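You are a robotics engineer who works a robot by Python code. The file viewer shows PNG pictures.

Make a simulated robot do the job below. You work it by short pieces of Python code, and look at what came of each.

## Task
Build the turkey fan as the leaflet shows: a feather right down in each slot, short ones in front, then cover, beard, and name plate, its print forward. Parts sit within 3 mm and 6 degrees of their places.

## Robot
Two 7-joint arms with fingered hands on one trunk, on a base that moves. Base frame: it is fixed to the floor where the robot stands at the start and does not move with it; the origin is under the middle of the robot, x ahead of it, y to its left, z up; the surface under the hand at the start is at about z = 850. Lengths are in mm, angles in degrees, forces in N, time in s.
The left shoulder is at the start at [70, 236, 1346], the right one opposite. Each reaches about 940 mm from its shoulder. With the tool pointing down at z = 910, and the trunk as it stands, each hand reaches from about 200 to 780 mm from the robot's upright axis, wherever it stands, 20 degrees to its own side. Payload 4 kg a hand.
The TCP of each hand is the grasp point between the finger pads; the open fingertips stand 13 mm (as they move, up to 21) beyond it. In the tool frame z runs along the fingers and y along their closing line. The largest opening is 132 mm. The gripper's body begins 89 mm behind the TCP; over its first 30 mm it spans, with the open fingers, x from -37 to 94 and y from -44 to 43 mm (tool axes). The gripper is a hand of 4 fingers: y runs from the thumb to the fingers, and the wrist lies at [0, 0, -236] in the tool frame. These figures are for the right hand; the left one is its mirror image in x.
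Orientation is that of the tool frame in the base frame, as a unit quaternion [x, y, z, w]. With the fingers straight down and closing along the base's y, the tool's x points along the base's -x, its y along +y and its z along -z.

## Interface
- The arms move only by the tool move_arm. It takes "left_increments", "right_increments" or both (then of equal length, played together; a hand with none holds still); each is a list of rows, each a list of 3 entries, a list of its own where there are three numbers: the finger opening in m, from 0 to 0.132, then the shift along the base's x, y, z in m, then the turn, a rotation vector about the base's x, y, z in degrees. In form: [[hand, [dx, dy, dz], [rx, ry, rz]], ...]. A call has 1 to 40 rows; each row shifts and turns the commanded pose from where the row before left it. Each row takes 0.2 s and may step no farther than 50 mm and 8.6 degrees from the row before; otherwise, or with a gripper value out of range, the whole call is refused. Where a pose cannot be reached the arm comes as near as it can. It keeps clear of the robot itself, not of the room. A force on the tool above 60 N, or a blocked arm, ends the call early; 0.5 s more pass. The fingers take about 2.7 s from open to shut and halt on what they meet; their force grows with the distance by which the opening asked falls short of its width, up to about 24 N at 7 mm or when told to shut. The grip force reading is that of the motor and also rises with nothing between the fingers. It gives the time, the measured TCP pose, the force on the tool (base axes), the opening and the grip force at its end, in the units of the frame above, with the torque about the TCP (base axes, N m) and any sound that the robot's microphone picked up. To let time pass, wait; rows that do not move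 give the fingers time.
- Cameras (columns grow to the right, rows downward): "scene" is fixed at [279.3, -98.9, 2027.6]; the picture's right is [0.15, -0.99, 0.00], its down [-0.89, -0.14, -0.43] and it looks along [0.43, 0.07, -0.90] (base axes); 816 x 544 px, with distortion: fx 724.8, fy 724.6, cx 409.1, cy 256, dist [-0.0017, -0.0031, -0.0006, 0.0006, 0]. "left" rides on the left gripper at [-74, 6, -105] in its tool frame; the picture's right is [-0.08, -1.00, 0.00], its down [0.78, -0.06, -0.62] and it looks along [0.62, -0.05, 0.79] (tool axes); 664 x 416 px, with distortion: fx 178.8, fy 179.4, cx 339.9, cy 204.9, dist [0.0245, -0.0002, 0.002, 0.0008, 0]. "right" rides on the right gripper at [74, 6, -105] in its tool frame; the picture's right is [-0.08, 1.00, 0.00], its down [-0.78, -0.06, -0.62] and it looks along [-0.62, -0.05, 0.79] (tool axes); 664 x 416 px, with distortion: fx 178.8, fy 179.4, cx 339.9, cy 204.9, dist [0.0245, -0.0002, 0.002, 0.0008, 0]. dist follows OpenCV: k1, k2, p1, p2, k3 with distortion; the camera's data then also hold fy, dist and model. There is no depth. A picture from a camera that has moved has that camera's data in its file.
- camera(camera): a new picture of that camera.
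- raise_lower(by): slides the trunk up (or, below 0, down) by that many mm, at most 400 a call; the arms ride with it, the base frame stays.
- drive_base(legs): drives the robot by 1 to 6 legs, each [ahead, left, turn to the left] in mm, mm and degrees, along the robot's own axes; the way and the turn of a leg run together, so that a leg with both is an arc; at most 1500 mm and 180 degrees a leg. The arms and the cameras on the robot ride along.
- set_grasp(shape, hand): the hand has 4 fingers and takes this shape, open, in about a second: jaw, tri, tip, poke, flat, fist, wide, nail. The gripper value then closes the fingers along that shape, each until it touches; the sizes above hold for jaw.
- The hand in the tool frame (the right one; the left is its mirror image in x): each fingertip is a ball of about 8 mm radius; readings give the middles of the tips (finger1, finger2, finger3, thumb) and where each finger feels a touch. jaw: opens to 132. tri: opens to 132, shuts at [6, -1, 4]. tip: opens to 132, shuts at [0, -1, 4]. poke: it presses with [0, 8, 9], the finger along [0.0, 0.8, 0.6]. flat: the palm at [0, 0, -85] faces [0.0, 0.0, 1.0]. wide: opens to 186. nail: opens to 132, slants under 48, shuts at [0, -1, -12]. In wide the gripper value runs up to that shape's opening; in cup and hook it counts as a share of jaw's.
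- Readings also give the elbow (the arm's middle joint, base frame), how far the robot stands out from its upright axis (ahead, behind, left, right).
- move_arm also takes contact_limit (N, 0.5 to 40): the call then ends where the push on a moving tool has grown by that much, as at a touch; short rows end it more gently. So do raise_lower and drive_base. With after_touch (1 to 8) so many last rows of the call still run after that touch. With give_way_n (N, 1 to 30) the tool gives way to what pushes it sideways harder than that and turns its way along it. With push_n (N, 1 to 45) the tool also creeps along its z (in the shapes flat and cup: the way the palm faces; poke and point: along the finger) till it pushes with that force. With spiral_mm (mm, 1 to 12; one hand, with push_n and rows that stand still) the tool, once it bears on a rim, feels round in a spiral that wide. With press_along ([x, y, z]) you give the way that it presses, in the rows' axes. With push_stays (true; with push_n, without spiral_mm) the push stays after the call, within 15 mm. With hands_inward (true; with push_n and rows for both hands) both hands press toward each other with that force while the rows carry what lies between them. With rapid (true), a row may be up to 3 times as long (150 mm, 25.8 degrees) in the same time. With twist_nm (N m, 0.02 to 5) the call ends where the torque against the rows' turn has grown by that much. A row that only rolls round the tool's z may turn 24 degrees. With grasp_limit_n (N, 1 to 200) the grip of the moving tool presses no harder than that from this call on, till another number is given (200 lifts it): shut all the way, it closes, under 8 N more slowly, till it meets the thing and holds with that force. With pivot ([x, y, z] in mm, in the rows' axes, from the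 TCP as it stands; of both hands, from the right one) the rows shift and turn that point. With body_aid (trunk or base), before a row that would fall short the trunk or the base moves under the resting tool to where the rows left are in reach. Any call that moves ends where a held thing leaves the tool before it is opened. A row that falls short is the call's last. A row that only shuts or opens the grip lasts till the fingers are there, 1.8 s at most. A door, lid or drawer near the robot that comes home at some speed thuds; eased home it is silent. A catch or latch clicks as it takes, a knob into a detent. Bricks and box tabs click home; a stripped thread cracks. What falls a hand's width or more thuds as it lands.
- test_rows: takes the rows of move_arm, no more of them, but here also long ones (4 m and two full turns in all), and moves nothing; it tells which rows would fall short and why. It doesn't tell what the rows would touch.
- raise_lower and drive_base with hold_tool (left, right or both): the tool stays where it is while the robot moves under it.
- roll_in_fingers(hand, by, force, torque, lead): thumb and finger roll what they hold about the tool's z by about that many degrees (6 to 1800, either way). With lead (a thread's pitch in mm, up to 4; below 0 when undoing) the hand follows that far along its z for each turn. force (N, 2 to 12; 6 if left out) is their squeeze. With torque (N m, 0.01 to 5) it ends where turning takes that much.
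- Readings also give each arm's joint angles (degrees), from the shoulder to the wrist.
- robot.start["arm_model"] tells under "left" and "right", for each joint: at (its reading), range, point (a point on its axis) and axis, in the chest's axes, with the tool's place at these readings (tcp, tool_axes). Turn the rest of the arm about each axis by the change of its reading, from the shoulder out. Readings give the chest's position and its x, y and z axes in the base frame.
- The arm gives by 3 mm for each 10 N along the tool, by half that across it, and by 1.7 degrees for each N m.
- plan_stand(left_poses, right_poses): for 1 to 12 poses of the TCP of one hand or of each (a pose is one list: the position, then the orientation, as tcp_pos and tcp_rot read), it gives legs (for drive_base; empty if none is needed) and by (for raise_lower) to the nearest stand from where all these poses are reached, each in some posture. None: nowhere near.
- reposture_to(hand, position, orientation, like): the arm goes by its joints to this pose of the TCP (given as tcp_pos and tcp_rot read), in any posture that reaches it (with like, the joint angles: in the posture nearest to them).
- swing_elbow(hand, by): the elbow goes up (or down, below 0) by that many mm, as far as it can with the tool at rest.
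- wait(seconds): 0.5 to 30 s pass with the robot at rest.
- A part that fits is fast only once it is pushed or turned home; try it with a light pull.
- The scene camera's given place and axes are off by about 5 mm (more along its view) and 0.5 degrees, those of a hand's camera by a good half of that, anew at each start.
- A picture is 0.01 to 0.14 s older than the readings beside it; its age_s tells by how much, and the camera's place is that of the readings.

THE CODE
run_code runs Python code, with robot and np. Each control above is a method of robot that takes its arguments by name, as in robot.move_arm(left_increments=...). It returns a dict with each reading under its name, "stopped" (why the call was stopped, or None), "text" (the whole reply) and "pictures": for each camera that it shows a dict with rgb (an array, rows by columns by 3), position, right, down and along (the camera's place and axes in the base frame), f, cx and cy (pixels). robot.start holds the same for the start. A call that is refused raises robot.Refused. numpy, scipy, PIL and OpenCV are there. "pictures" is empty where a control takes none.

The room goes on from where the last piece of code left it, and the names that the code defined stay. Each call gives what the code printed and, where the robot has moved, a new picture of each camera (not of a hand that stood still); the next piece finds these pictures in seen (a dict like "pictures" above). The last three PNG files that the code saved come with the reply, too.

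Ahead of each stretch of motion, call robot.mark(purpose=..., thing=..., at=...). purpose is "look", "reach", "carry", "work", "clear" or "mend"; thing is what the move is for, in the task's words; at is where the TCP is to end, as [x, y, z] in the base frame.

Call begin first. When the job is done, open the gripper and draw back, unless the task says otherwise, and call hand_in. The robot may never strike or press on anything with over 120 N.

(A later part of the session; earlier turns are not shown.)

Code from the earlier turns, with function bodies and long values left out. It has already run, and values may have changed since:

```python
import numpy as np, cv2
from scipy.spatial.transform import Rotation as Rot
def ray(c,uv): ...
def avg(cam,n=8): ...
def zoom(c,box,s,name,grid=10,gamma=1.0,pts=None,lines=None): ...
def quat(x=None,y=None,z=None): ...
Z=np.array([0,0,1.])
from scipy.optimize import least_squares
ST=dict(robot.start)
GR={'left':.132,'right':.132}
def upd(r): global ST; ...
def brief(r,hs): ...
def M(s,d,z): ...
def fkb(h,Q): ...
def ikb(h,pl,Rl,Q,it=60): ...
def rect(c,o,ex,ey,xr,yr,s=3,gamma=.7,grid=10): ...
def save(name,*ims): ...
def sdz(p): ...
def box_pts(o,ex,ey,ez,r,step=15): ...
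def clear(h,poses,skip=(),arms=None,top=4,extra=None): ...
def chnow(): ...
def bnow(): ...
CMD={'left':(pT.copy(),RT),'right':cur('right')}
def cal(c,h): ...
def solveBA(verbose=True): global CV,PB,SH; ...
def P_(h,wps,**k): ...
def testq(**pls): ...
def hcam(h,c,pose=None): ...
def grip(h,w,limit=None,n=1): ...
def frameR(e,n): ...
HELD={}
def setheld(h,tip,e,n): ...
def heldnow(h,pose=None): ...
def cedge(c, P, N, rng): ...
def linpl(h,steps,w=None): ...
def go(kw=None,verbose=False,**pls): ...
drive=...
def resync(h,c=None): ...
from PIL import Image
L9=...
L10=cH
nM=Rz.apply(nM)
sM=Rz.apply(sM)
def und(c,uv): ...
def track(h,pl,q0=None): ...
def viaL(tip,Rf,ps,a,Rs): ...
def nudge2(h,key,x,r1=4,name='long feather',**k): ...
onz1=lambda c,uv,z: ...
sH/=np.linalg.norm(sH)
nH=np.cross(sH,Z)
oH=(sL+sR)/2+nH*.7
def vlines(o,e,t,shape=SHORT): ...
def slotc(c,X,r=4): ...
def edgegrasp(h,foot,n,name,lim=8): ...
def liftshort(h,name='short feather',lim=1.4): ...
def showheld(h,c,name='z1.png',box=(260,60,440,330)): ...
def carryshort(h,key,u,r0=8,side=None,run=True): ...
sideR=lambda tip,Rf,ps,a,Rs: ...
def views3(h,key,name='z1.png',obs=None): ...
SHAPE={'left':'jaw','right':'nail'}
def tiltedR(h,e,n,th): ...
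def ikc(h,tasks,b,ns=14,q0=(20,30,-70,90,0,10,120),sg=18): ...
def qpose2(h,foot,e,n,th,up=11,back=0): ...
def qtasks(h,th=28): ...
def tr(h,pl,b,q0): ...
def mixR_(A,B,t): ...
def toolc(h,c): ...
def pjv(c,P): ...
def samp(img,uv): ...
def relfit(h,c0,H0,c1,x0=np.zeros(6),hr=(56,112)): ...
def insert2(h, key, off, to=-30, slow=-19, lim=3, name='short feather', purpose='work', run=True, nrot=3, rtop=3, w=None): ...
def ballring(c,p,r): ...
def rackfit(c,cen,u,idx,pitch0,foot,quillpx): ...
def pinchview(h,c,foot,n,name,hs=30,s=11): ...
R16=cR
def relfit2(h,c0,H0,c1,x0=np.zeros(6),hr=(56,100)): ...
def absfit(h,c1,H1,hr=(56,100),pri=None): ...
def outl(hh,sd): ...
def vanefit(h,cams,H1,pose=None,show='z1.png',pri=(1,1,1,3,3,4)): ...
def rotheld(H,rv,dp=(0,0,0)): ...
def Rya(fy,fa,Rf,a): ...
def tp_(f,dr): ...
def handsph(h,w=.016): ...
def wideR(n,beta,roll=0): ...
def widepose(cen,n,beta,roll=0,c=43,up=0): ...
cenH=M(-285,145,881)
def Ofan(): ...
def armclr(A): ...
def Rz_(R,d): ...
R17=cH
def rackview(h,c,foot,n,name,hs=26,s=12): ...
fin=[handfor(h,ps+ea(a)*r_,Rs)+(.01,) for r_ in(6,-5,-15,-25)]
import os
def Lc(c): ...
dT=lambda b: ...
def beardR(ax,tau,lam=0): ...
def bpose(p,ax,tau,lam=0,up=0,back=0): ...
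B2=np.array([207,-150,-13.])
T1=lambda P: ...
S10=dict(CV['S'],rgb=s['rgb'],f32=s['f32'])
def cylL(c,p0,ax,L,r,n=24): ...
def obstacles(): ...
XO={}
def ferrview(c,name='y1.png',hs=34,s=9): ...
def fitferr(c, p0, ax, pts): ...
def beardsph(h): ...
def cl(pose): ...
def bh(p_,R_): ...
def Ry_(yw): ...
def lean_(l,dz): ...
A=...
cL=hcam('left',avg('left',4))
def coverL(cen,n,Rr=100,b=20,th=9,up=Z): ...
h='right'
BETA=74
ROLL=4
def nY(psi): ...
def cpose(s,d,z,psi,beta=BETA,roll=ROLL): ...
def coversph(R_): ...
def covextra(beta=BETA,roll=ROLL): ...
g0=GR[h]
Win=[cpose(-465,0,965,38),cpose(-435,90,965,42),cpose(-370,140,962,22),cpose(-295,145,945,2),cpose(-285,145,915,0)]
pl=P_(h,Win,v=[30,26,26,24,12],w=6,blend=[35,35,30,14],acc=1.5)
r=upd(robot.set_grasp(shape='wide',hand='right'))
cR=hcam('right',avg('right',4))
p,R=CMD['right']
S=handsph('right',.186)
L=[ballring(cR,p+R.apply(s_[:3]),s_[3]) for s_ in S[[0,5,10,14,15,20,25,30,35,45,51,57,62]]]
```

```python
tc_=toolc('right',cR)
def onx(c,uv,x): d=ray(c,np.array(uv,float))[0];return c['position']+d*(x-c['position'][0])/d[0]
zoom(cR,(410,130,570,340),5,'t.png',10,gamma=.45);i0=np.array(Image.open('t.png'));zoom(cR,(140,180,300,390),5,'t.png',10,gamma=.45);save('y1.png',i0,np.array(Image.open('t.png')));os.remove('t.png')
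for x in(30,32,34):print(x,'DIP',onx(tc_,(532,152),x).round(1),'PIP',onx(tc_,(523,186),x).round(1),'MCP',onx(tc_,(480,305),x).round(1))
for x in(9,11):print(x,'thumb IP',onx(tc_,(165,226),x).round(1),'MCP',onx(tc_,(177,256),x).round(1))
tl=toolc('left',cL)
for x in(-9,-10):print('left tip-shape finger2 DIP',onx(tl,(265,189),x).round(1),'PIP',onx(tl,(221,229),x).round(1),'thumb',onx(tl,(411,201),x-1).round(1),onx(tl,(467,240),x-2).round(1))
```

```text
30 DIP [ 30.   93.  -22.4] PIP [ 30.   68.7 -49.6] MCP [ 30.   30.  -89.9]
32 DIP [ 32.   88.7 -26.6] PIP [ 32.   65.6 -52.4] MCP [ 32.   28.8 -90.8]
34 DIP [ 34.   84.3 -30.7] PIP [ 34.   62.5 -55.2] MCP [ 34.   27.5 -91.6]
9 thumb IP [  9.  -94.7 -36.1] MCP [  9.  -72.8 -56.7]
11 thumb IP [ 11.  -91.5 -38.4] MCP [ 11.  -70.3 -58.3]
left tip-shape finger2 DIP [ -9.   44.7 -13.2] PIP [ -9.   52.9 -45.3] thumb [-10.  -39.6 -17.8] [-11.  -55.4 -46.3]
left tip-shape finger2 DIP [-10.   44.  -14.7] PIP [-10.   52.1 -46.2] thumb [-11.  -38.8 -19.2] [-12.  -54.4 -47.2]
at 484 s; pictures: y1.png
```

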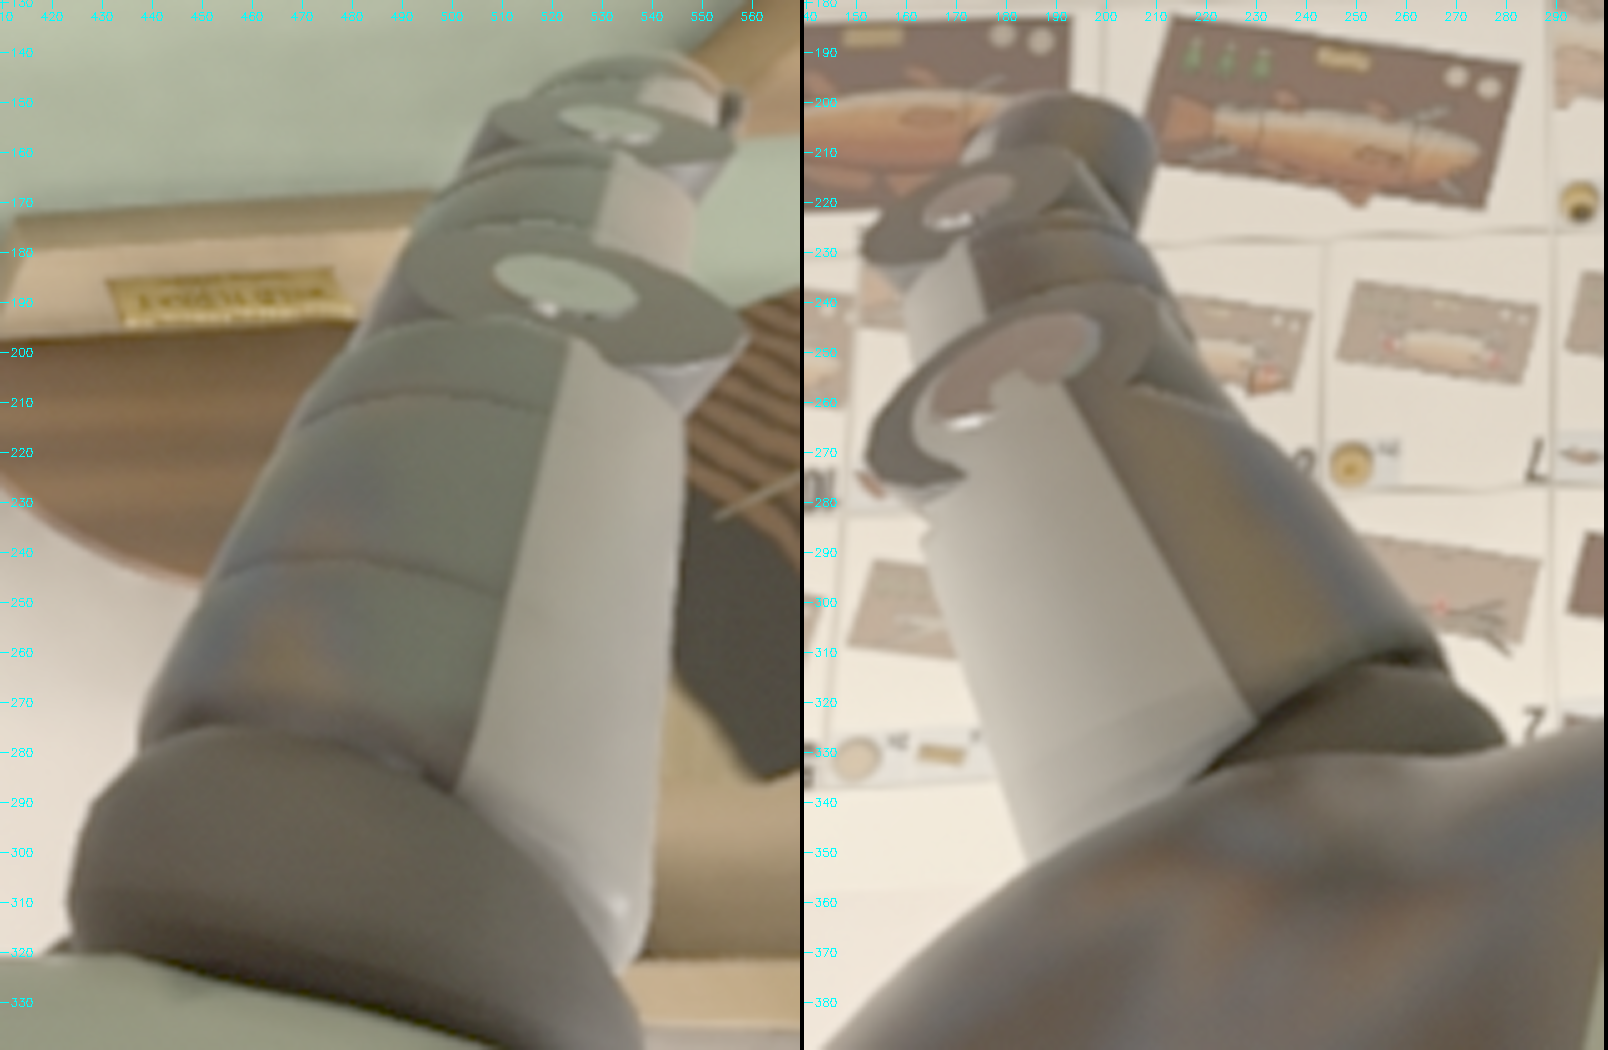

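```python
tR=toolc('right',R16)
for x in(9,10):print('pinch10 DIP',onx(tR,(385,187),x).round(1),'PIP',onx(tR,(426,217),x+.5).round(1),'thumb IP',onx(tR,(302,192),x+1).round(1),'MCP',onx(tR,(247,227),x+2).round(1))
zoom(R16,(190,150,470,340),5,'y1.png',10,gamma=.5)
def topR(n,lean): 
    l=np.radians(lean);return quat(x=-np.cross(Z,n),z=n*np.sin(l)-Z*np.cos(l))
print(topR(nM,0).as_matrix().round(2))
def tp(p,n,lean): R=topR(n,lean);return p-R.apply([0,-1,4.3]),R
T_=[('pick',*tp(M(-285,145,969),nH,0)),('pick+',*tp(M(-285,145,1020),nH,0)),('pass',*tp(M(-440,40,1020),nY(35),0)),('front',*tp(M(-330,-120,1020),nY(10),5)),('ent',*tp(M(0,-77,1003),nM,11)),('end',*tp(M(0,-63,984),nM,23))]
sc,Q,A=ikc('right',T_,bnow(),ns=20,q0=(70,30,-90,90,-50,-40,-50),sg=25);print(sc.round(),[round(armclr(a_)) for a_ in A]);print(Q.round())
```

```text
pinch10 DIP [  9.   28.  -12.2] PIP [  9.5  41.8 -41.6] thumb IP [ 10.  -23.9 -13.2] MCP [ 11.  -46.3 -43.1]
pinch10 DIP [ 10.   27.7 -13.7] PIP [ 10.5  41.2 -42.7] thumb IP [ 11.  -23.4 -14.8] MCP [ 12.  -45.4 -44.1]
[[-0.21 -0.98  0.  ]
 [-0.98  0.21  0.  ]
 [ 0.   -0.   -1.  ]]
[22. 20. 20. 14. 15. 15.] [74, 106, 145, 123, 44, 86]
[[  86.   16. -120.   55.  -62.   14.  -47.]
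 [  93.   18. -121.   61.  -64.   17.  -44.]
 [  97.   49. -121.   89.  -64.    5.  -86.]
 [  92.   56. -116.  130.  -67.  -19.  -30.]
 [  93.   -8. -117.   99.  -65.  -12.   15.]
 [  15.    1.  -52.  104.  -35. -100.  -95.]]
at 484 s; pictures: y1.png
```

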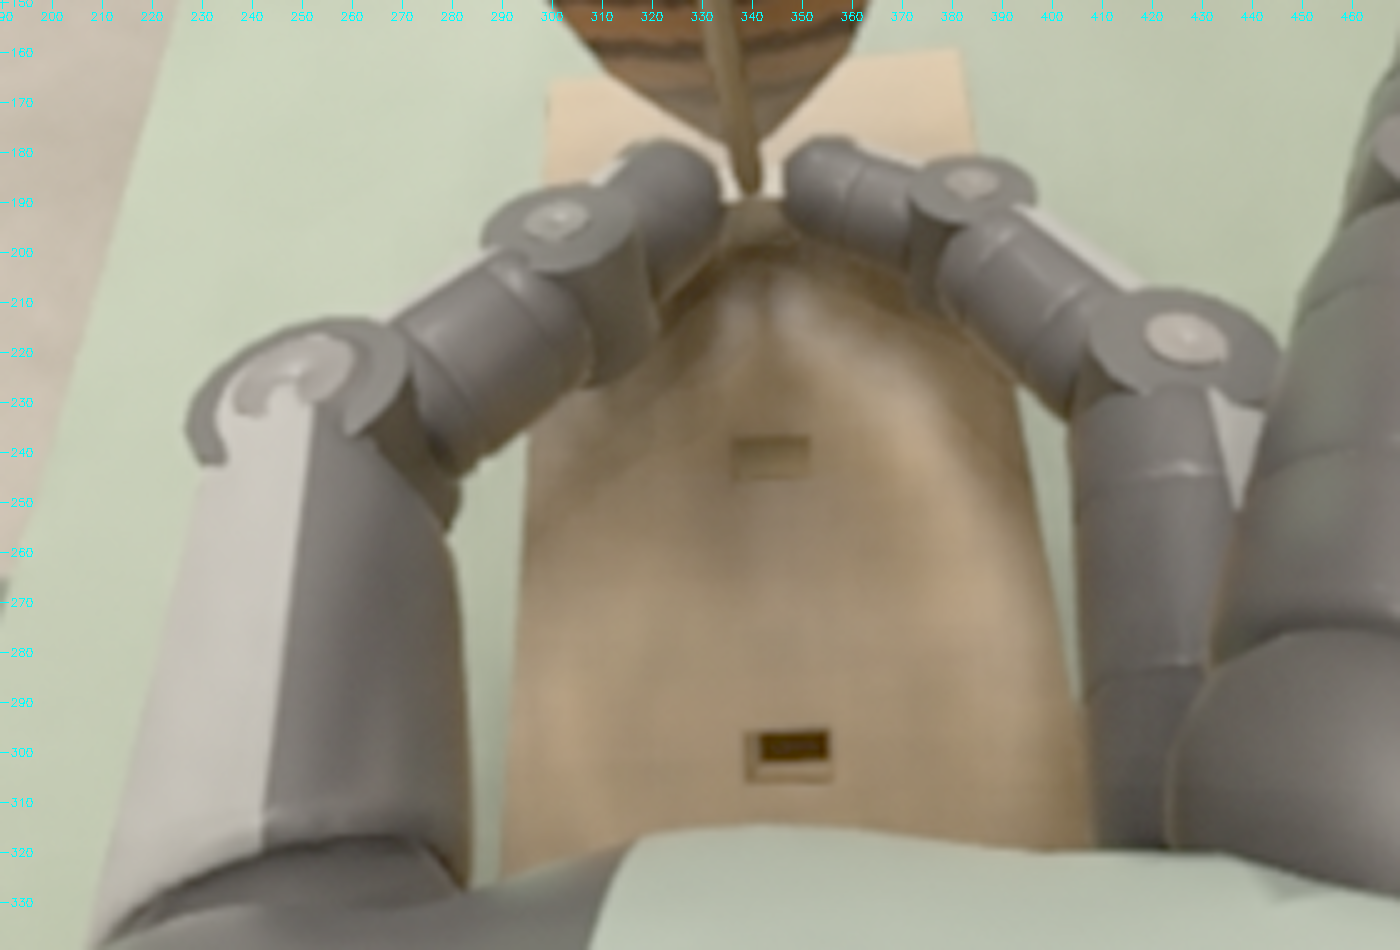

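```python
def _hs0(h,w=.016):
    sg=1 if h=='right' else -1;o=w*500-5;S=[]
    for x in(-23,0,23):
        ch=np.array([[11.5+o,4.5,8.2],[29+o*.85,-12.5,8.5],[42.5+o*.52,-42-o*.15,9.8],[29,-91,11]])
        for a,b in zip(ch[:-1],ch[1:]):
            for t in np.linspace(0,1,5):q=a+(b-a)*t;S.append([x,q[0],q[1],q[2]])
    ch=np.array([[-14-o,3.5,9.8],[-25-o*.8,-13.5-o*.2,10],[-47-o*.45,-43-o*.2,11],[-36,-92,13]])
    for a,b in zip(ch[:-1],ch[1:]):
        for t in np.linspace(0,1,6):q=a+(b-a)*t;S.append([0,q[0],q[1],q[2]])
    S+=[[0,0,-125,48],[0,0,-150,45],[0,0,-180,45],[0,0,-236,50],[sg*78,6,-110,18],[sg*60,6,-135,12],[-sg*60,0,-170,22]]
    return np.array(S,float)
ims=[]
for c in(S10,cal(L9,'left'),cal(L10,'left'),R17):
    print(sdz(c['position']).round());ims.append(rect(c,M(0,0,889),-sM,nM,(-120,120),(-148,-38),s=4,gamma=.7))
Image.fromarray(np.vstack(ims[:2])).save('y1.png');Image.fromarray(np.vstack(ims[2:])).save('y2.png')
```

```text
[ -60. -441. 2031.]
[  74. -147. 1034.]
[  56. -144.  984.]
[-210. -288. 1082.]
at 484 s; pictures: y1.png, y2.png
```

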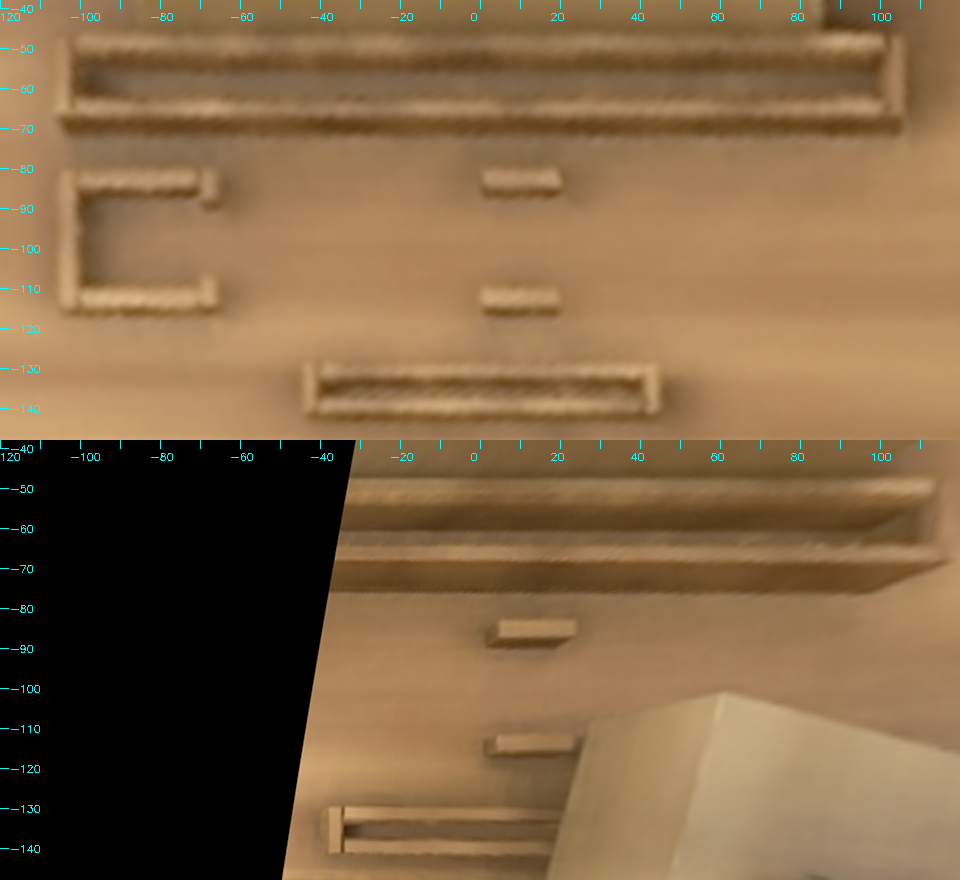

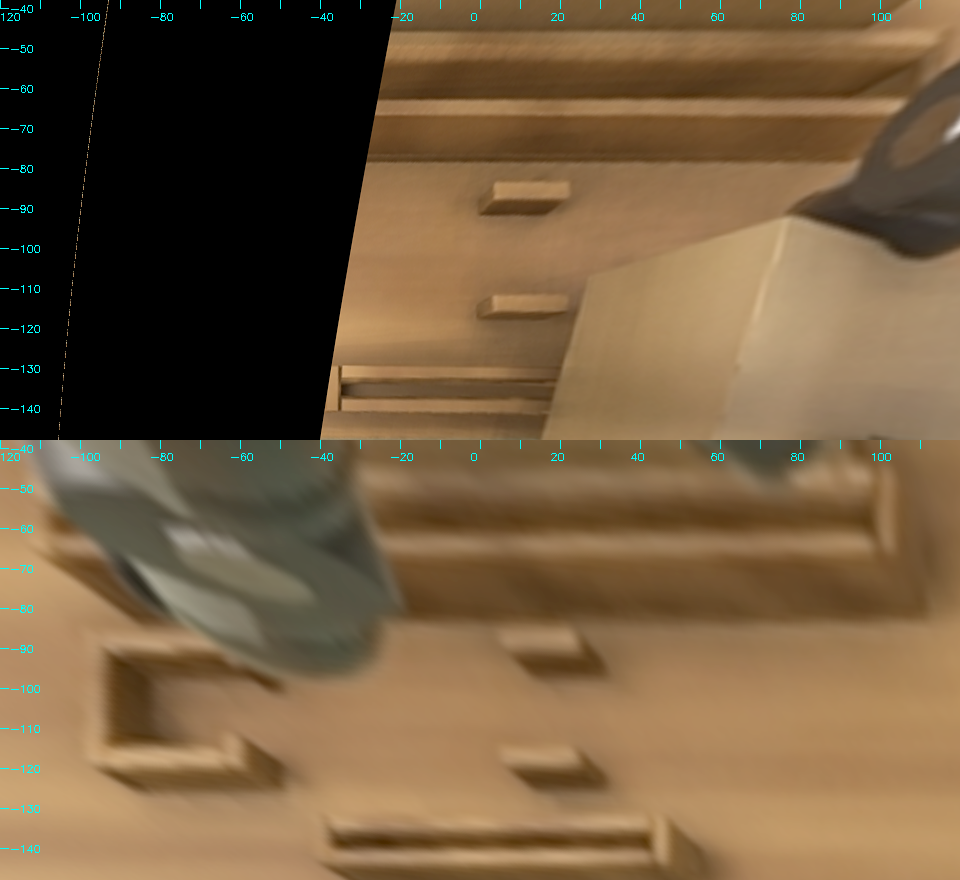

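```python
SHAPE['right']='jaw';g0=GR['right'];GR['right']=.132;h='right'
p,R=CMD[h];PZ=981-12
Win=[tp(M(-462,10,1012),nY(-35),4)+(.075,),tp(M(-420,100,1015),nY(-5),0)+(.045,),tp(M(-330,145,1015),nH,0)+(.036,),tp(M(-285,145,PZ+30),nH,0)+(.034,)]
pl=P_(h,Win,v=[26,28,26,14],w=6.5,blend=[35,40,22],acc=1.5)
A=track(h,pl);clear(h,pl,arms=A,top=8);print(len(pl),testq(right=pl));plIn=pl
fin=[tp(M(-285,145,PZ),nH,0)+(.03,)];A=track(h,pl+fin);clear(h,fin,arms=A[-1:],top=8);GR[h]=g0
```

```text
right track margins [21, 19, 14, 10, 7, 5, 4, 3, 3, 3, 4, 6, 7, 9, 11, 12, 13, 14, 15, 16, 17, 18, 19] end q [  89.   19. -117.   59.  -65.   13.  -47.]
right clear [('coverH', 21.5, 22, 45), ('b-3', 42.0, 12, 8), ('nleaf', 68.2, 13, 56), ('m-2.5', 80.3, 11, 9), ('shelf', 86.5, 22, 69), ('b-2', 91.5, 22, 71), ('leaflet', 93.1, 22, 69), ('plate', 95.4, 22, 30)]
['every row is in reach']
23 True
right track margins [21, 19, 14, 10, 7, 5, 4, 3, 3, 3, 4, 6, 7, 9, 11, 12, 13, 14, 15, 16, 17, 18, 19, 21] end q [  86.   17. -119.   56.  -63.   13.  -48.]
right clear [('coverH', 13.2, 0, 45), ('plate', 66.2, 0, 30), ('shelf', 68.6, 0, 69), ('b-2', 72.5, 0, 72), ('b-3', 86.2, 0, 39), ('holder', 89.1, 0, 45), ('m-1.5', 92.4, 0, 72), ('leaflet', 93.1, 0, 69)]
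at 484 s; pictures: scene
```

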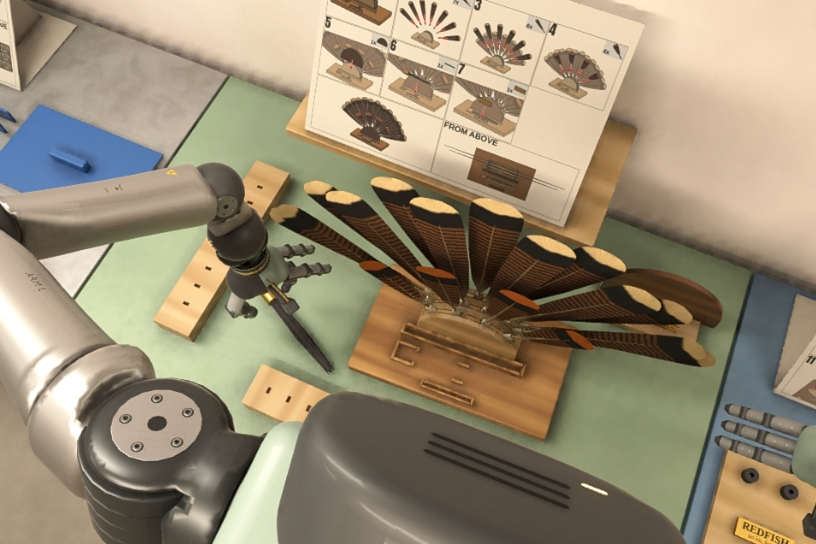

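```python
GR[h]=.132
Win=[tp(M(-465,15,1005),nY(-45),16)+(.075,),tp(M(-425,110,1008),nY(-18),14)+(.045,),tp(M(-335,146,1013),nY(-2),3)+(.036,),tp(M(-285,145,PZ+30),nH,0)+(.034,)]
pl=P_(h,Win,v=[26,28,24,14],w=6.5,blend=[35,40,22],acc=1.5)
A=track(h,pl);clear(h,pl,arms=A,top=8);print(len(pl),testq(right=pl));plIn=pl
q=np.array(ST['right_joint angles']);c_,Rch=chnow()
for p_,R_,_ in pl[::2]:
    q=ikb(h,np.array([Rch.T@(p_-c_)]),np.array([Rch.T@R_.as_matrix()]),np.array([q],float),it=14)[0][0];print(q.round())
```

```text
right track margins [21, 19, 13, 8, 5, 4, 3, 3, 4, 5, 8, 11, 13, 14, 13, 13, 13, 13, 14, 14, 15, 16] end q [  87.   19. -113.   58.  -68.   10.  -49.]
right clear [('coverH', 21.5, 21, 45), ('b-3', 33.1, 10, 9), ('nleaf', 58.2, 11, 45), ('m-2.5', 75.9, 10, 63), ('shelf', 86.5, 21, 69), ('b-2', 90.2, 21, 72), ('leaflet', 93.1, 21, 69), ('nboard', 95.2, 6, 30)]
['every row is in reach']
22 True
[  9.  78. -27. 120. -63. -28.  24.]
[ 18.  73. -32. 116. -71. -30.  18.]
[ 33.  67. -43. 112. -79. -32.  10.]
[ 47.  63. -58. 107. -82. -33.   3.]
[ 58.  59. -70. 102. -81. -32.  -7.]
[ 66.  55. -79.  95. -77. -29. -21.]
[ 71.  50. -84.  86. -73. -23. -36.]
[ 77.  41. -90.  77. -73. -15. -46.]
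[ 82.  32. -96.  66. -74.  -5. -52.]
[  84.   25. -102.   60.  -73.    1.  -53.]
[  85.   21. -107.   57.  -72.    6.  -52.]
at 484 s; pictures: scene
```

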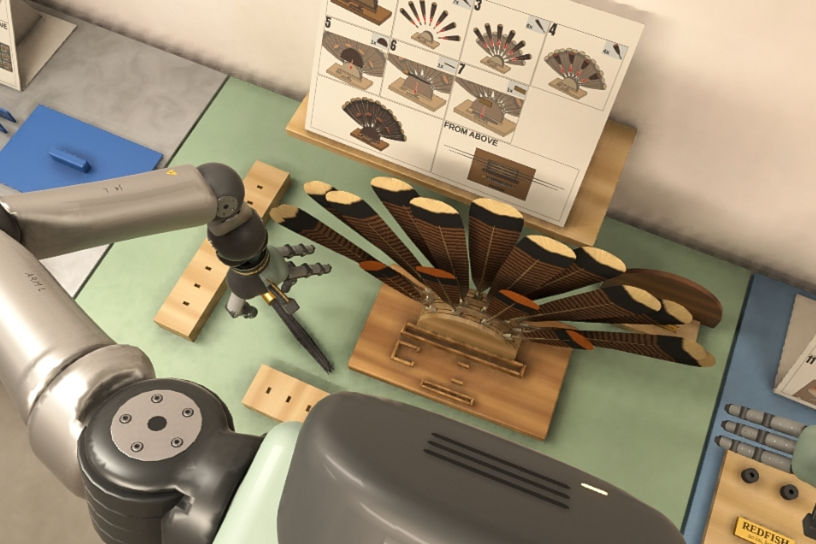

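```python
robot.mark(purpose='reach',thing='cover, by its top edge',at=tp(M(-285,145,PZ),nH,0)[0].tolist())
r=upd(robot.set_grasp(shape='jaw',hand='right'));GR[h]=.132
pl=P_(h,[tp(M(-462,10,1012),nY(-45),8)+(.085,),tp(M(-415,112,1015),nY(-12),4)+(.045,)],v=[22,24],w=5.5,blend=[35],acc=1.5)
A=track(h,pl);clear(h,pl,arms=A,top=4)
if testq(right=pl):r=go(right=pl)
def armnow(h):
    t,Rm,P,_=fkb(h,np.array([ST[h+'_joint angles']],float));c_,Rch=chnow();return P[0]@Rch.T+c_
print(sdz(armnow(h)[[1,3,5]]).round())
```

```text
right track margins [21, 19, 14, 10, 7, 5, 4, 3, 3, 3, 4, 6, 8, 10, 11, 13, 14, 16] end q [  88.   41. -107.   74.  -68.    0.  -44.]
right clear [('b-3', 32.6, 12, 9), ('nleaf', 62.7, 14, 45), ('m-2.5', 72.8, 12, 9), ('coverH', 78.3, 17, 0)]
['every row is in reach']
right rows 17 err [ 1.79 -0.44 -0.42] [-0.11  0.04  0.08]
stopped: None clock 488.6
right pos [740.8, -567.4, 1018.8] rot [-0.538, 0.842, -0.03, 0.018] F [0.0, -0.6, 0.2] w 46.7 gf 3.2 q [80.9, 42.4, -94.3, 73.1, -74.9, -6.1, -48.1] elbow [449.1, -621.0, 1398.1]
[[-309. -430. 1441.]
 [-526. -161. 1395.]
 [-410.   93. 1257.]]
at 489 s; pictures: scene, right
```

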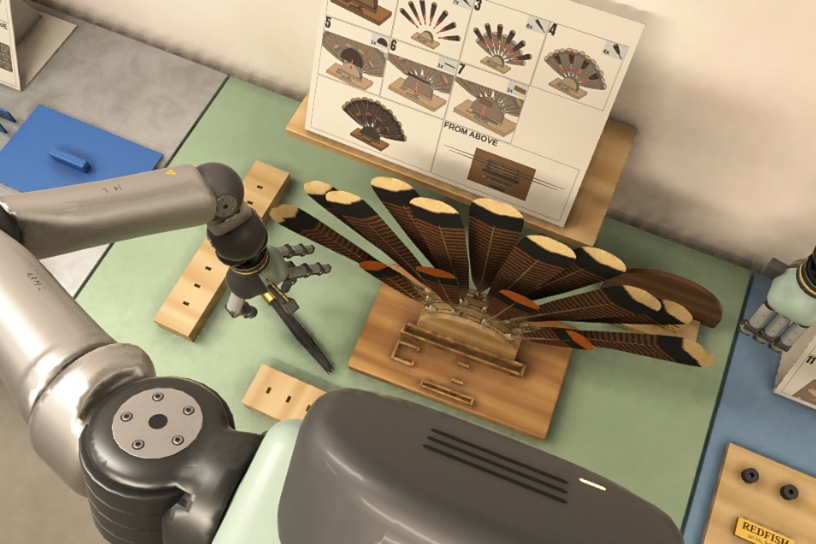

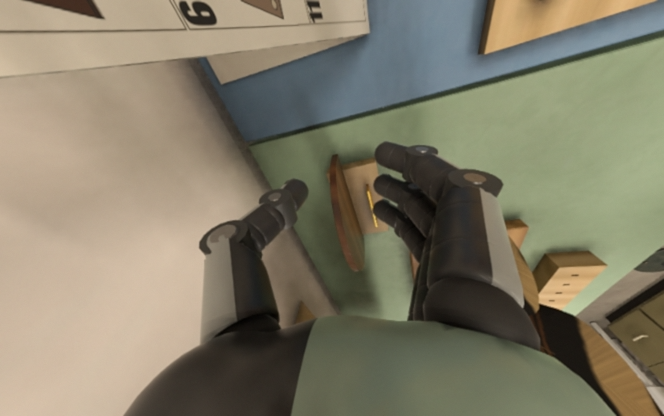

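```python
R21=hcam('right',avg('right',8))
pl=P_(h,[tp(M(-335,145,1015),nH,0)+(.036,),tp(M(-285,145,PZ+28),nH,0)+(.034,)],v=[24,14],w=5,blend=[22],acc=1.5)
A=track(h,pl);clear(h,pl,arms=A,top=4)
robot.mark(purpose='reach',thing='cover, by its top edge',at=pl[-1][0].tolist())
if testq(right=pl):r=go(right=pl)
R22=hcam('right',avg('right',8));ims=[]
for c,b,s in((R21,(315,140,395,285),6),(R22,(295,60,405,330),3)):
    L=[pjv(c,x) for x in coverL(cenH,nH,99.5,20,10)];zoom(c,b,s,'t.png',10,gamma=.6);ims.append(np.array(Image.open('t.png')));zoom(c,b,s,'t.png',0,gamma=.6,lines=L);ims.append(np.array(Image.open('t.png')))
os.remove('t.png');save('y1.png',*ims)
```

```text
right track margins [11, 12, 13, 13, 14, 15, 16, 17, 18, 18] end q [  89.   19. -117.   59.  -66.   13.  -47.]
right clear [('coverH', 20.3, 9, 45), ('b-3', 61.5, 1, 9), ('nleaf', 68.9, 0, 56), ('shelf', 85.1, 9, 69)]
['every row is in reach']
right rows 9 err [ 0.67  1.09 -1.6 ] [-0.23  0.11 -0.31]
stopped: None clock 491.4
right pos [799.2, -445.9, 999.7] rot [-0.621, 0.784, -0.001, -0.002] F [-0.4, 0.1, 0.7] w 35.1 gf 0.0 q [85.1, 20.5, -106.9, 58.2, -71.6, 5.5, -50.9] elbow [534.6, -521.2, 1405.4]
at 491 s; pictures: scene, right, y1.png
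```

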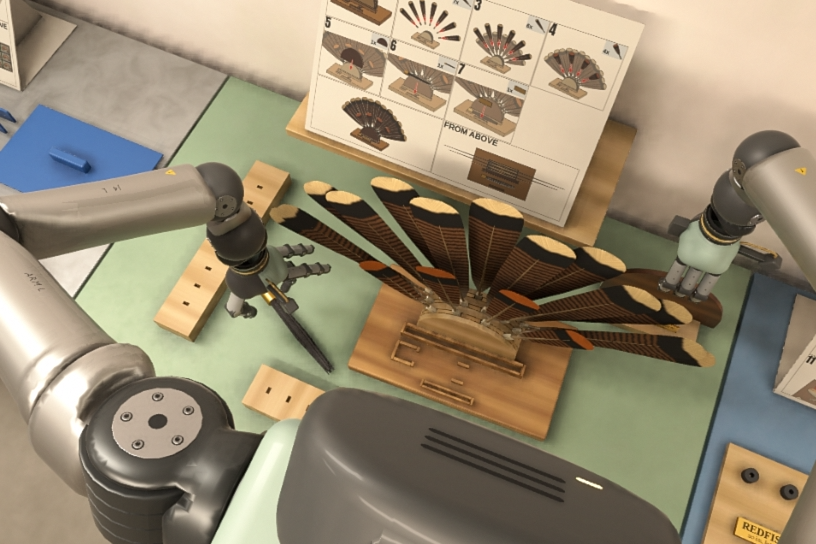

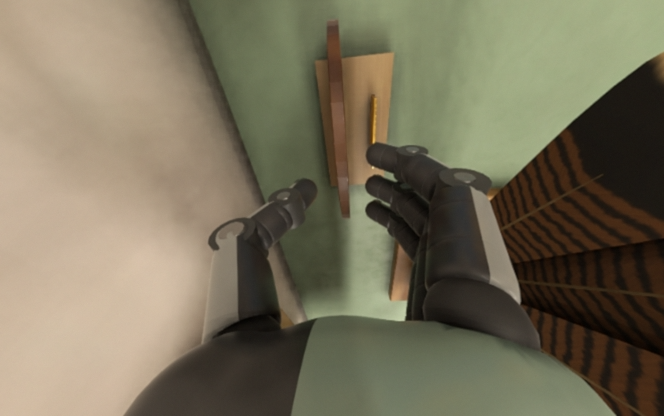

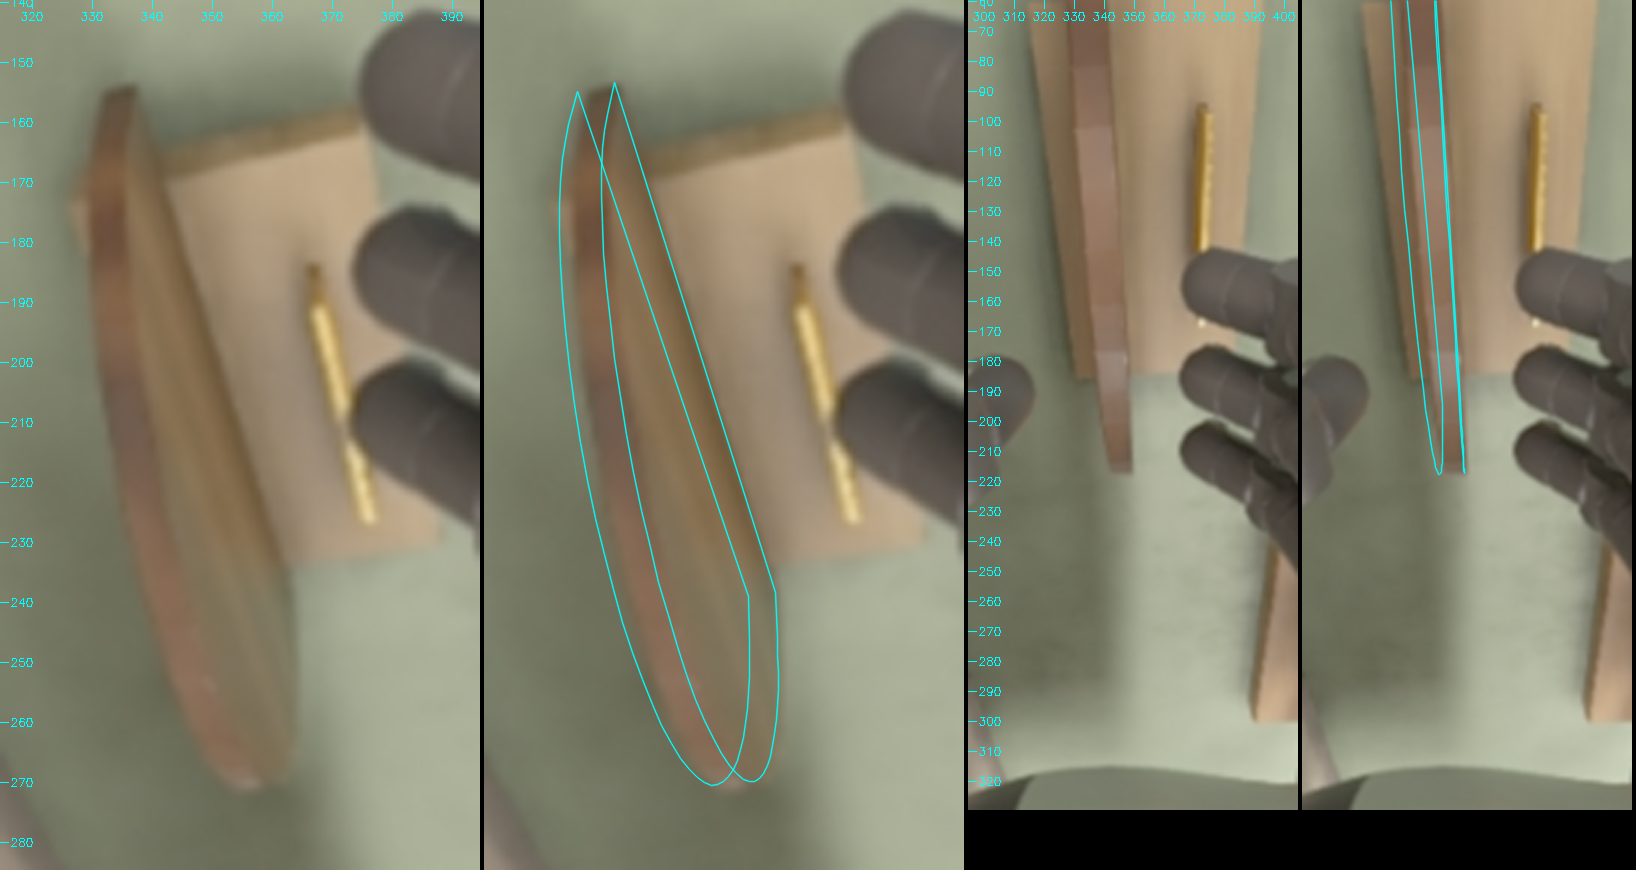

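```python
def covseg(Rr,b,th):
    # local: n,t,e with origin at the arc's centre
    out=[]
    for sd in(-1,1):
        for a0 in np.arange(3,177,8.):
            t=np.radians([a0,a0+5]);out.append((np.array([[sd*th/2,Rr*np.cos(x),Rr*np.sin(x)] for x in t]),sd,np.array([0,np.cos(t.mean()),np.sin(t.mean())])))
        for y in(-1,1):
            out.append((np.array([[sd*th/2,y*Rr,-b+2],[sd*th/2,y*Rr,-2]]),sd,np.array([0,y,0.])))
            out.append((np.array([[sd*th/2,y*(Rr-3),-b],[sd*th/2,y*(Rr-15),-b]]),sd,np.array([0,0,-1.])))
    for y in(-1,1):out.append((np.array([[-th*.3,y*Rr,-b],[th*.3,y*Rr,-b]]),0,np.array([0,y,0.])))
    return out
def covfit(cams,cen,Rf,dims,free=(1,1,1),nuis=None,rngs=(2.5,1.5,1.2),extra=None,pri=(3,3,3,2,2,2)):
    nc=len(cams);nuis=nuis or [0]*nc
    def un(x): return cen+Rf.apply(x[:3]),Rf*Rot.from_rotvec(np.radians(x[3:6])),np.array(dims)+x[6:9]*free
    x=np.zeros(9+3*nc)
    for rng in rngs:
        c0,R0,dm=un(x);ms=[]
        for ci,c in enumerate(cams):
            off=x[9+3*ci:12+3*ci]*nuis[ci]
            for j,(l,sd,nr) in enumerate(covseg(*dm)):
                P=c0+R0.apply(l)+off;v=R0.inv().apply(c['position']-P.mean(0));v/=np.linalg.norm(v)
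                if not(v@nr>.05 or v[0]*sd>.01):continue
                if ((P-c['position'])@c['along']).min()<20:continue
                A_,B_=pjv(c,P)
                if np.linalg.norm(B_-A_)<.8:continue
                T_=(B_-A_)/np.linalg.norm(B_-A_);N=np.array([-T_[1],T_[0]]);m=cedge(c,np.linspace(A_,B_,7),N,rng)
                if m and m[1]>3.5:ms.append((ci,j,(A_+B_)/2+N*m[0],N,min(1,m[1]/10)))
        def f(x):
            c0,R0,dm=un(x);sg=covseg(*dm);r=np.array([w*(pjv(cams[ci],c0+R0.apply(sg[j][0].mean(0))+x[9+3*ci:12+3*ci]*nuis[ci])[0]-q)@N/.3 for ci,j,q,N,w in ms])
            return np.r_[r/(1+(r/1.5)**2)**.4,x[:6]/pri,x[6:9]/2,x[9:]]
        s=least_squares(f,x);x=s.x
    c0,R0,dm=un(x);print('n',[sum(m[0]==i for m in ms) for i in range(nc)],'centre',sdz(c0).round(2),'rot n,t,e',x[3:6].round(2),'dims',dm.round(2),'sd',np.sqrt(np.diag(np.linalg.inv(s.jac.T@s.jac)))[:9].round(2),'rms',s.fun.std().round(2),'offs',(x[9:].reshape(-1,3)*np.array(nuis)[:,None]).round(1).tolist())
    return c0,R0,dm
def covshow(c,cen,Rf,dm,b,s,name,extra=()):
    n,t,e=Rf.as_matrix().T;L=[pjv(c,x) for x in coverL(cen,n,*dm,up=e)]+list(extra)
    zoom(c,b,s,name,10,gamma=.6);i0=np.array(Image.open(name));zoom(c,b,s,name,0,gamma=.6,lines=L);return i0,np.array(Image.open(name))
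cC,RC,DM=covfit([R22,R21,CV['S']],cenH-nH*1.5,frameR(Z,nH),(99.5,20,9),nuis=[0,1,1.5])
save('y1.png',*covshow(R21,cC,RC,DM,(315,140,395,285),6,'y1.png'),*covshow(R22,cC,RC,DM,(310,10,370,228),4,'y1.png'))
```

```text
n [30, 43, 45] centre [-284.84  143.66  881.74] rot n,t,e [-0.11 -0.56 -0.03] dims [99.56 20.95  8.97] sd [0.19 0.71 1.09 0.49 0.12 0.06 0.25 0.9  0.11] rms 0.58 offs [[0.0, -0.0, -0.0], [-0.4, 0.5, 0.3], [0.9, -0.9, 0.9]]
at 491 s; pictures: y1.png
```

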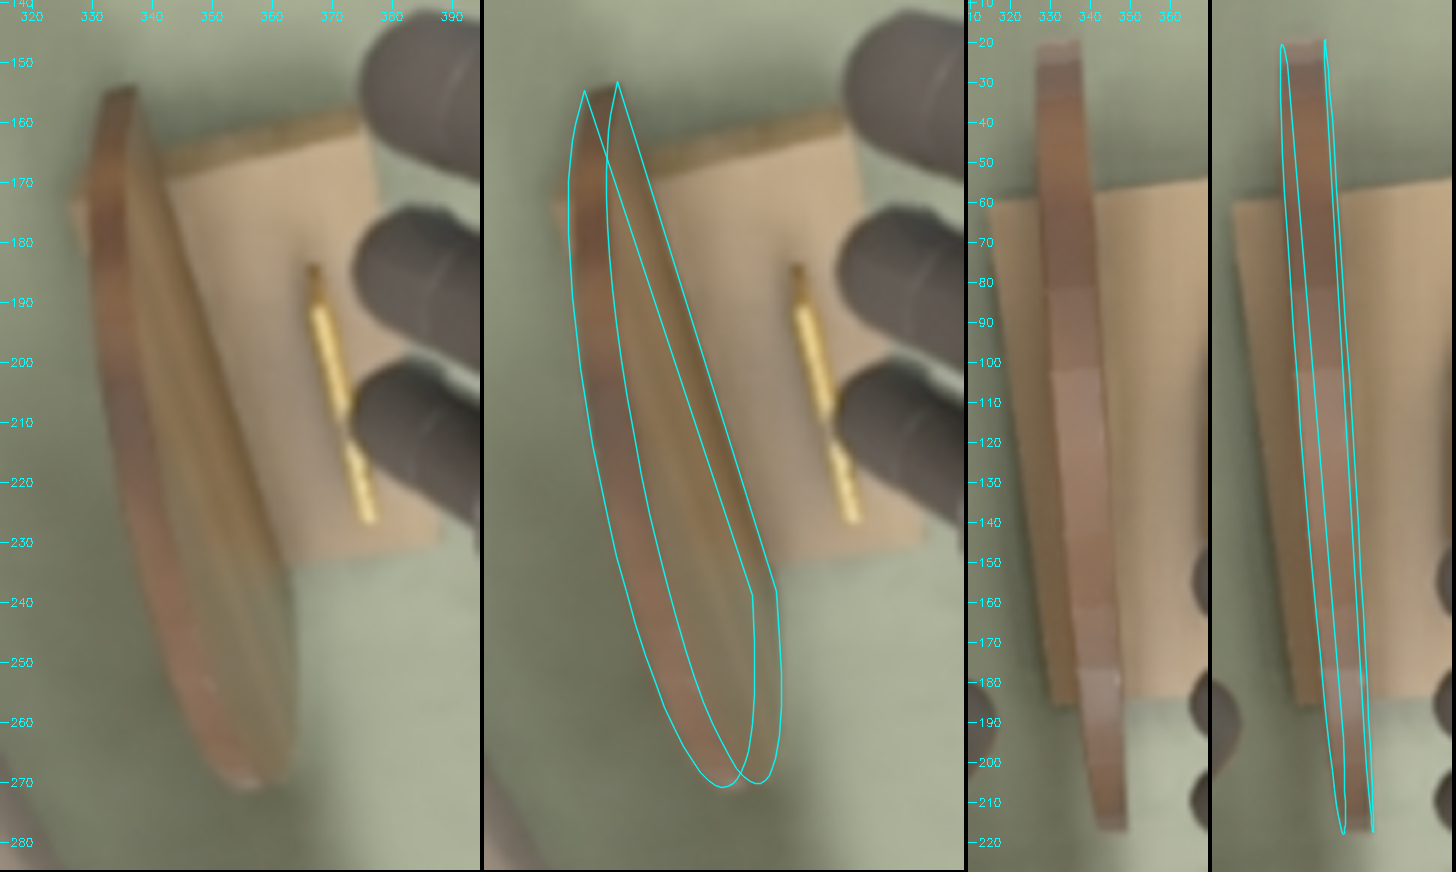

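```python
DM=np.array([99.5,21,8.6]);pc=cC+RC.apply([0,0,87.5]);g=tp(pc,nH,0);g=(g[0]+nH*.4,g[1])
pl=P_(h,[g+(.022,)],v=7,acc=1.5)
robot.mark(purpose='reach',thing='cover, by its top edge',at=g[0].tolist())
r=go({'contact_limit':4},right=pl)
if not r['stopped']:
    r=grip('right',0.,12)
    c=hcam('right',avg('right',6));R23=c
    cC2,RC2,_=covfit([c],cC,RC,DM,free=(0,0,0),pri=(2,1,1,.3,1,1))
    save('y1.png',*covshow(c,cC2,RC2,DM,(310,0,380,245),4,'y1.png'))
```

```text
right rows 6 err [ 0.24 -0.81  0.47] [-0.23  0.11 -0.31]
stopped: None clock 493.4
right pos [797.1, -447.1, 974.0] rot [-0.621, 0.784, -0.001, -0.002] F [-0.2, 0.6, -0.5] w 22.4 gf 0.2 q [82.5, 19.6, -107.7, 55.8, -69.2, 5.0, -51.8] elbow [534.3, -515.1, 1387.9]
right_tcp_pos: [796.9, -446.9, 974.4]
right_tcp_rot: [-0.621, 0.784, -0.001, -0.002]
right_wrist_force: [0.6, -0.1, 0.3]
right_mean force: [0.1, 0.0, 0.24]
right_ft_torque: [0.0, 0.03, 0.0]
right_grip_width: 5.2
right_gripper_force: 11.8
right_shape: jaw
right_fingertips: [[23.1, 9.0, 5.3], [0.2, 10.5, 5.0], [-22.7, 10.1, 4.8], [0.0, -12.6, 3.2]]
right_touch: [[23.5, 3.1, 5.0], [0.3, 3.0, 5.4], [-22.5, 3.9, 4.8], [-0.2, -5.6, 2.2]]
right_joint angles: [82.6, 19.6, -107.7, 56.0, -69.2, 5.0, -51.8]
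right_elbow: [534.3, -515.1, 1387.9]
right joints allow a turn about the tool's z of: [240.0, -140.0]
stops so far: 1
n [30] centre [-284.06  144.09  882.3 ] rot n,t,e [-0.    0.07  0.3 ] dims [99.5 21.   8.6] sd [0.35 0.56 0.71 0.3  0.22 0.1  2.   2.   2.  ] rms 0.83 offs [[0.0, 0.0, 0.0]]
at 495 s; pictures: scene, right, y1.png
```

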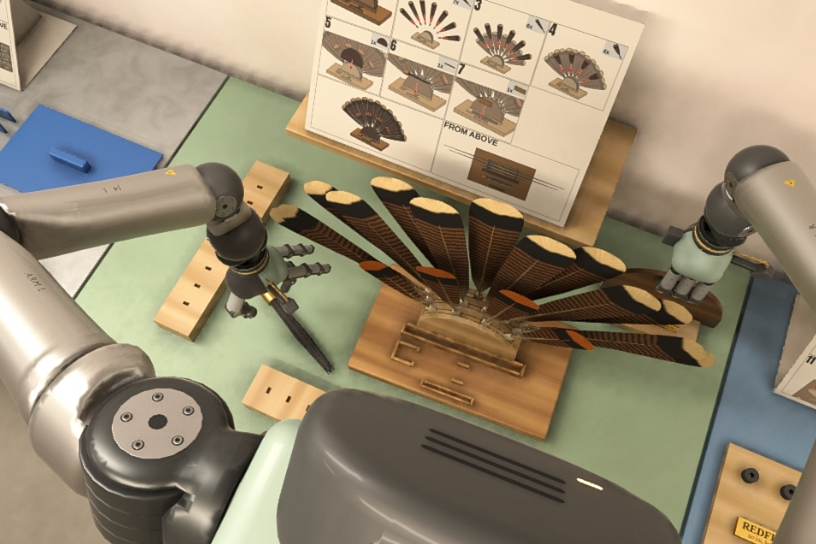

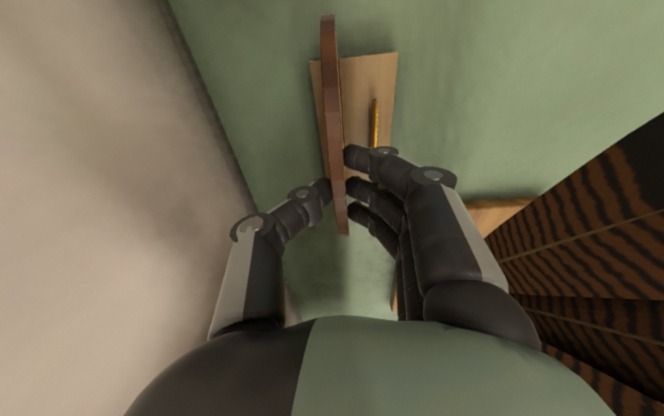

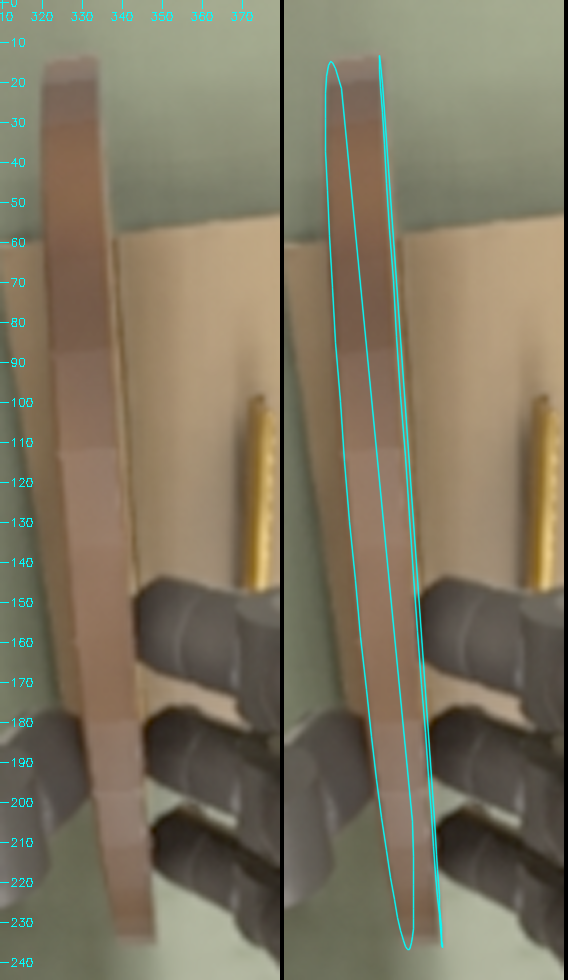

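```python
DM=np.array([99.5,21,8.9]);cH0=(cC+cC2)/2+nH*.2;setheld('right',cH0,RC2.apply([0,0,1]),RC2.apply([1,0,0]));HC0=HELD['right'];print(HC0[0])
pl=linpl('right',[Z*d for d in(1.5,3,4,4.5,4.5,4.5,4.5,4.5,4.5,4.5,4,2)]);robot.mark(purpose='carry',thing='cover, up out of its holder',at=pl[-1][0].tolist())
r=go({'contact_limit':4},right=pl);print(r.get('right_touch'),r['right_fingertips'])
c=hcam('right',avg('right',6));s=avg('scene',6);cS=dict(CV['S'],rgb=s['rgb'],f32=s['f32']);c0,R0=heldnow('right')
save('y1.png',*covshow(c,c0,R0,DM,(300,0,380,245),4,'y1.png'));save('y2.png',*covshow(cS,c0,R0,DM,(590,240,750,340),6,'y2.png'))
```

```text
[-0.23 -1.86 91.52]
right rows 12 err [-0.26 -0.11 -0.53] [-0.32  0.04 -0.15]
stopped: None clock 497.8
right pos [796.6, -446.4, 1019.0] rot [-0.622, 0.783, -0.002, -0.002] F [0.1, -1.2, -0.6] w 5.7 gf 12.5 q [87.4, 21.6, -107.5, 61.2, -72.6, 6.4, -49.2] elbow [530.3, -523.6, 1413.3]
[[22.6, 3.3, 5.0], [-0.6, 2.9, 5.0], [-23.5, 3.8, 4.6], [-0.7, -6.0, 3.1]] [[23.1, 9.0, 5.3], [0.2, 10.5, 5.0], [-22.7, 10.1, 4.8], [0.0, -12.1, 2.5]]
at 498 s; pictures: scene, right, y1.png, y2.png
```

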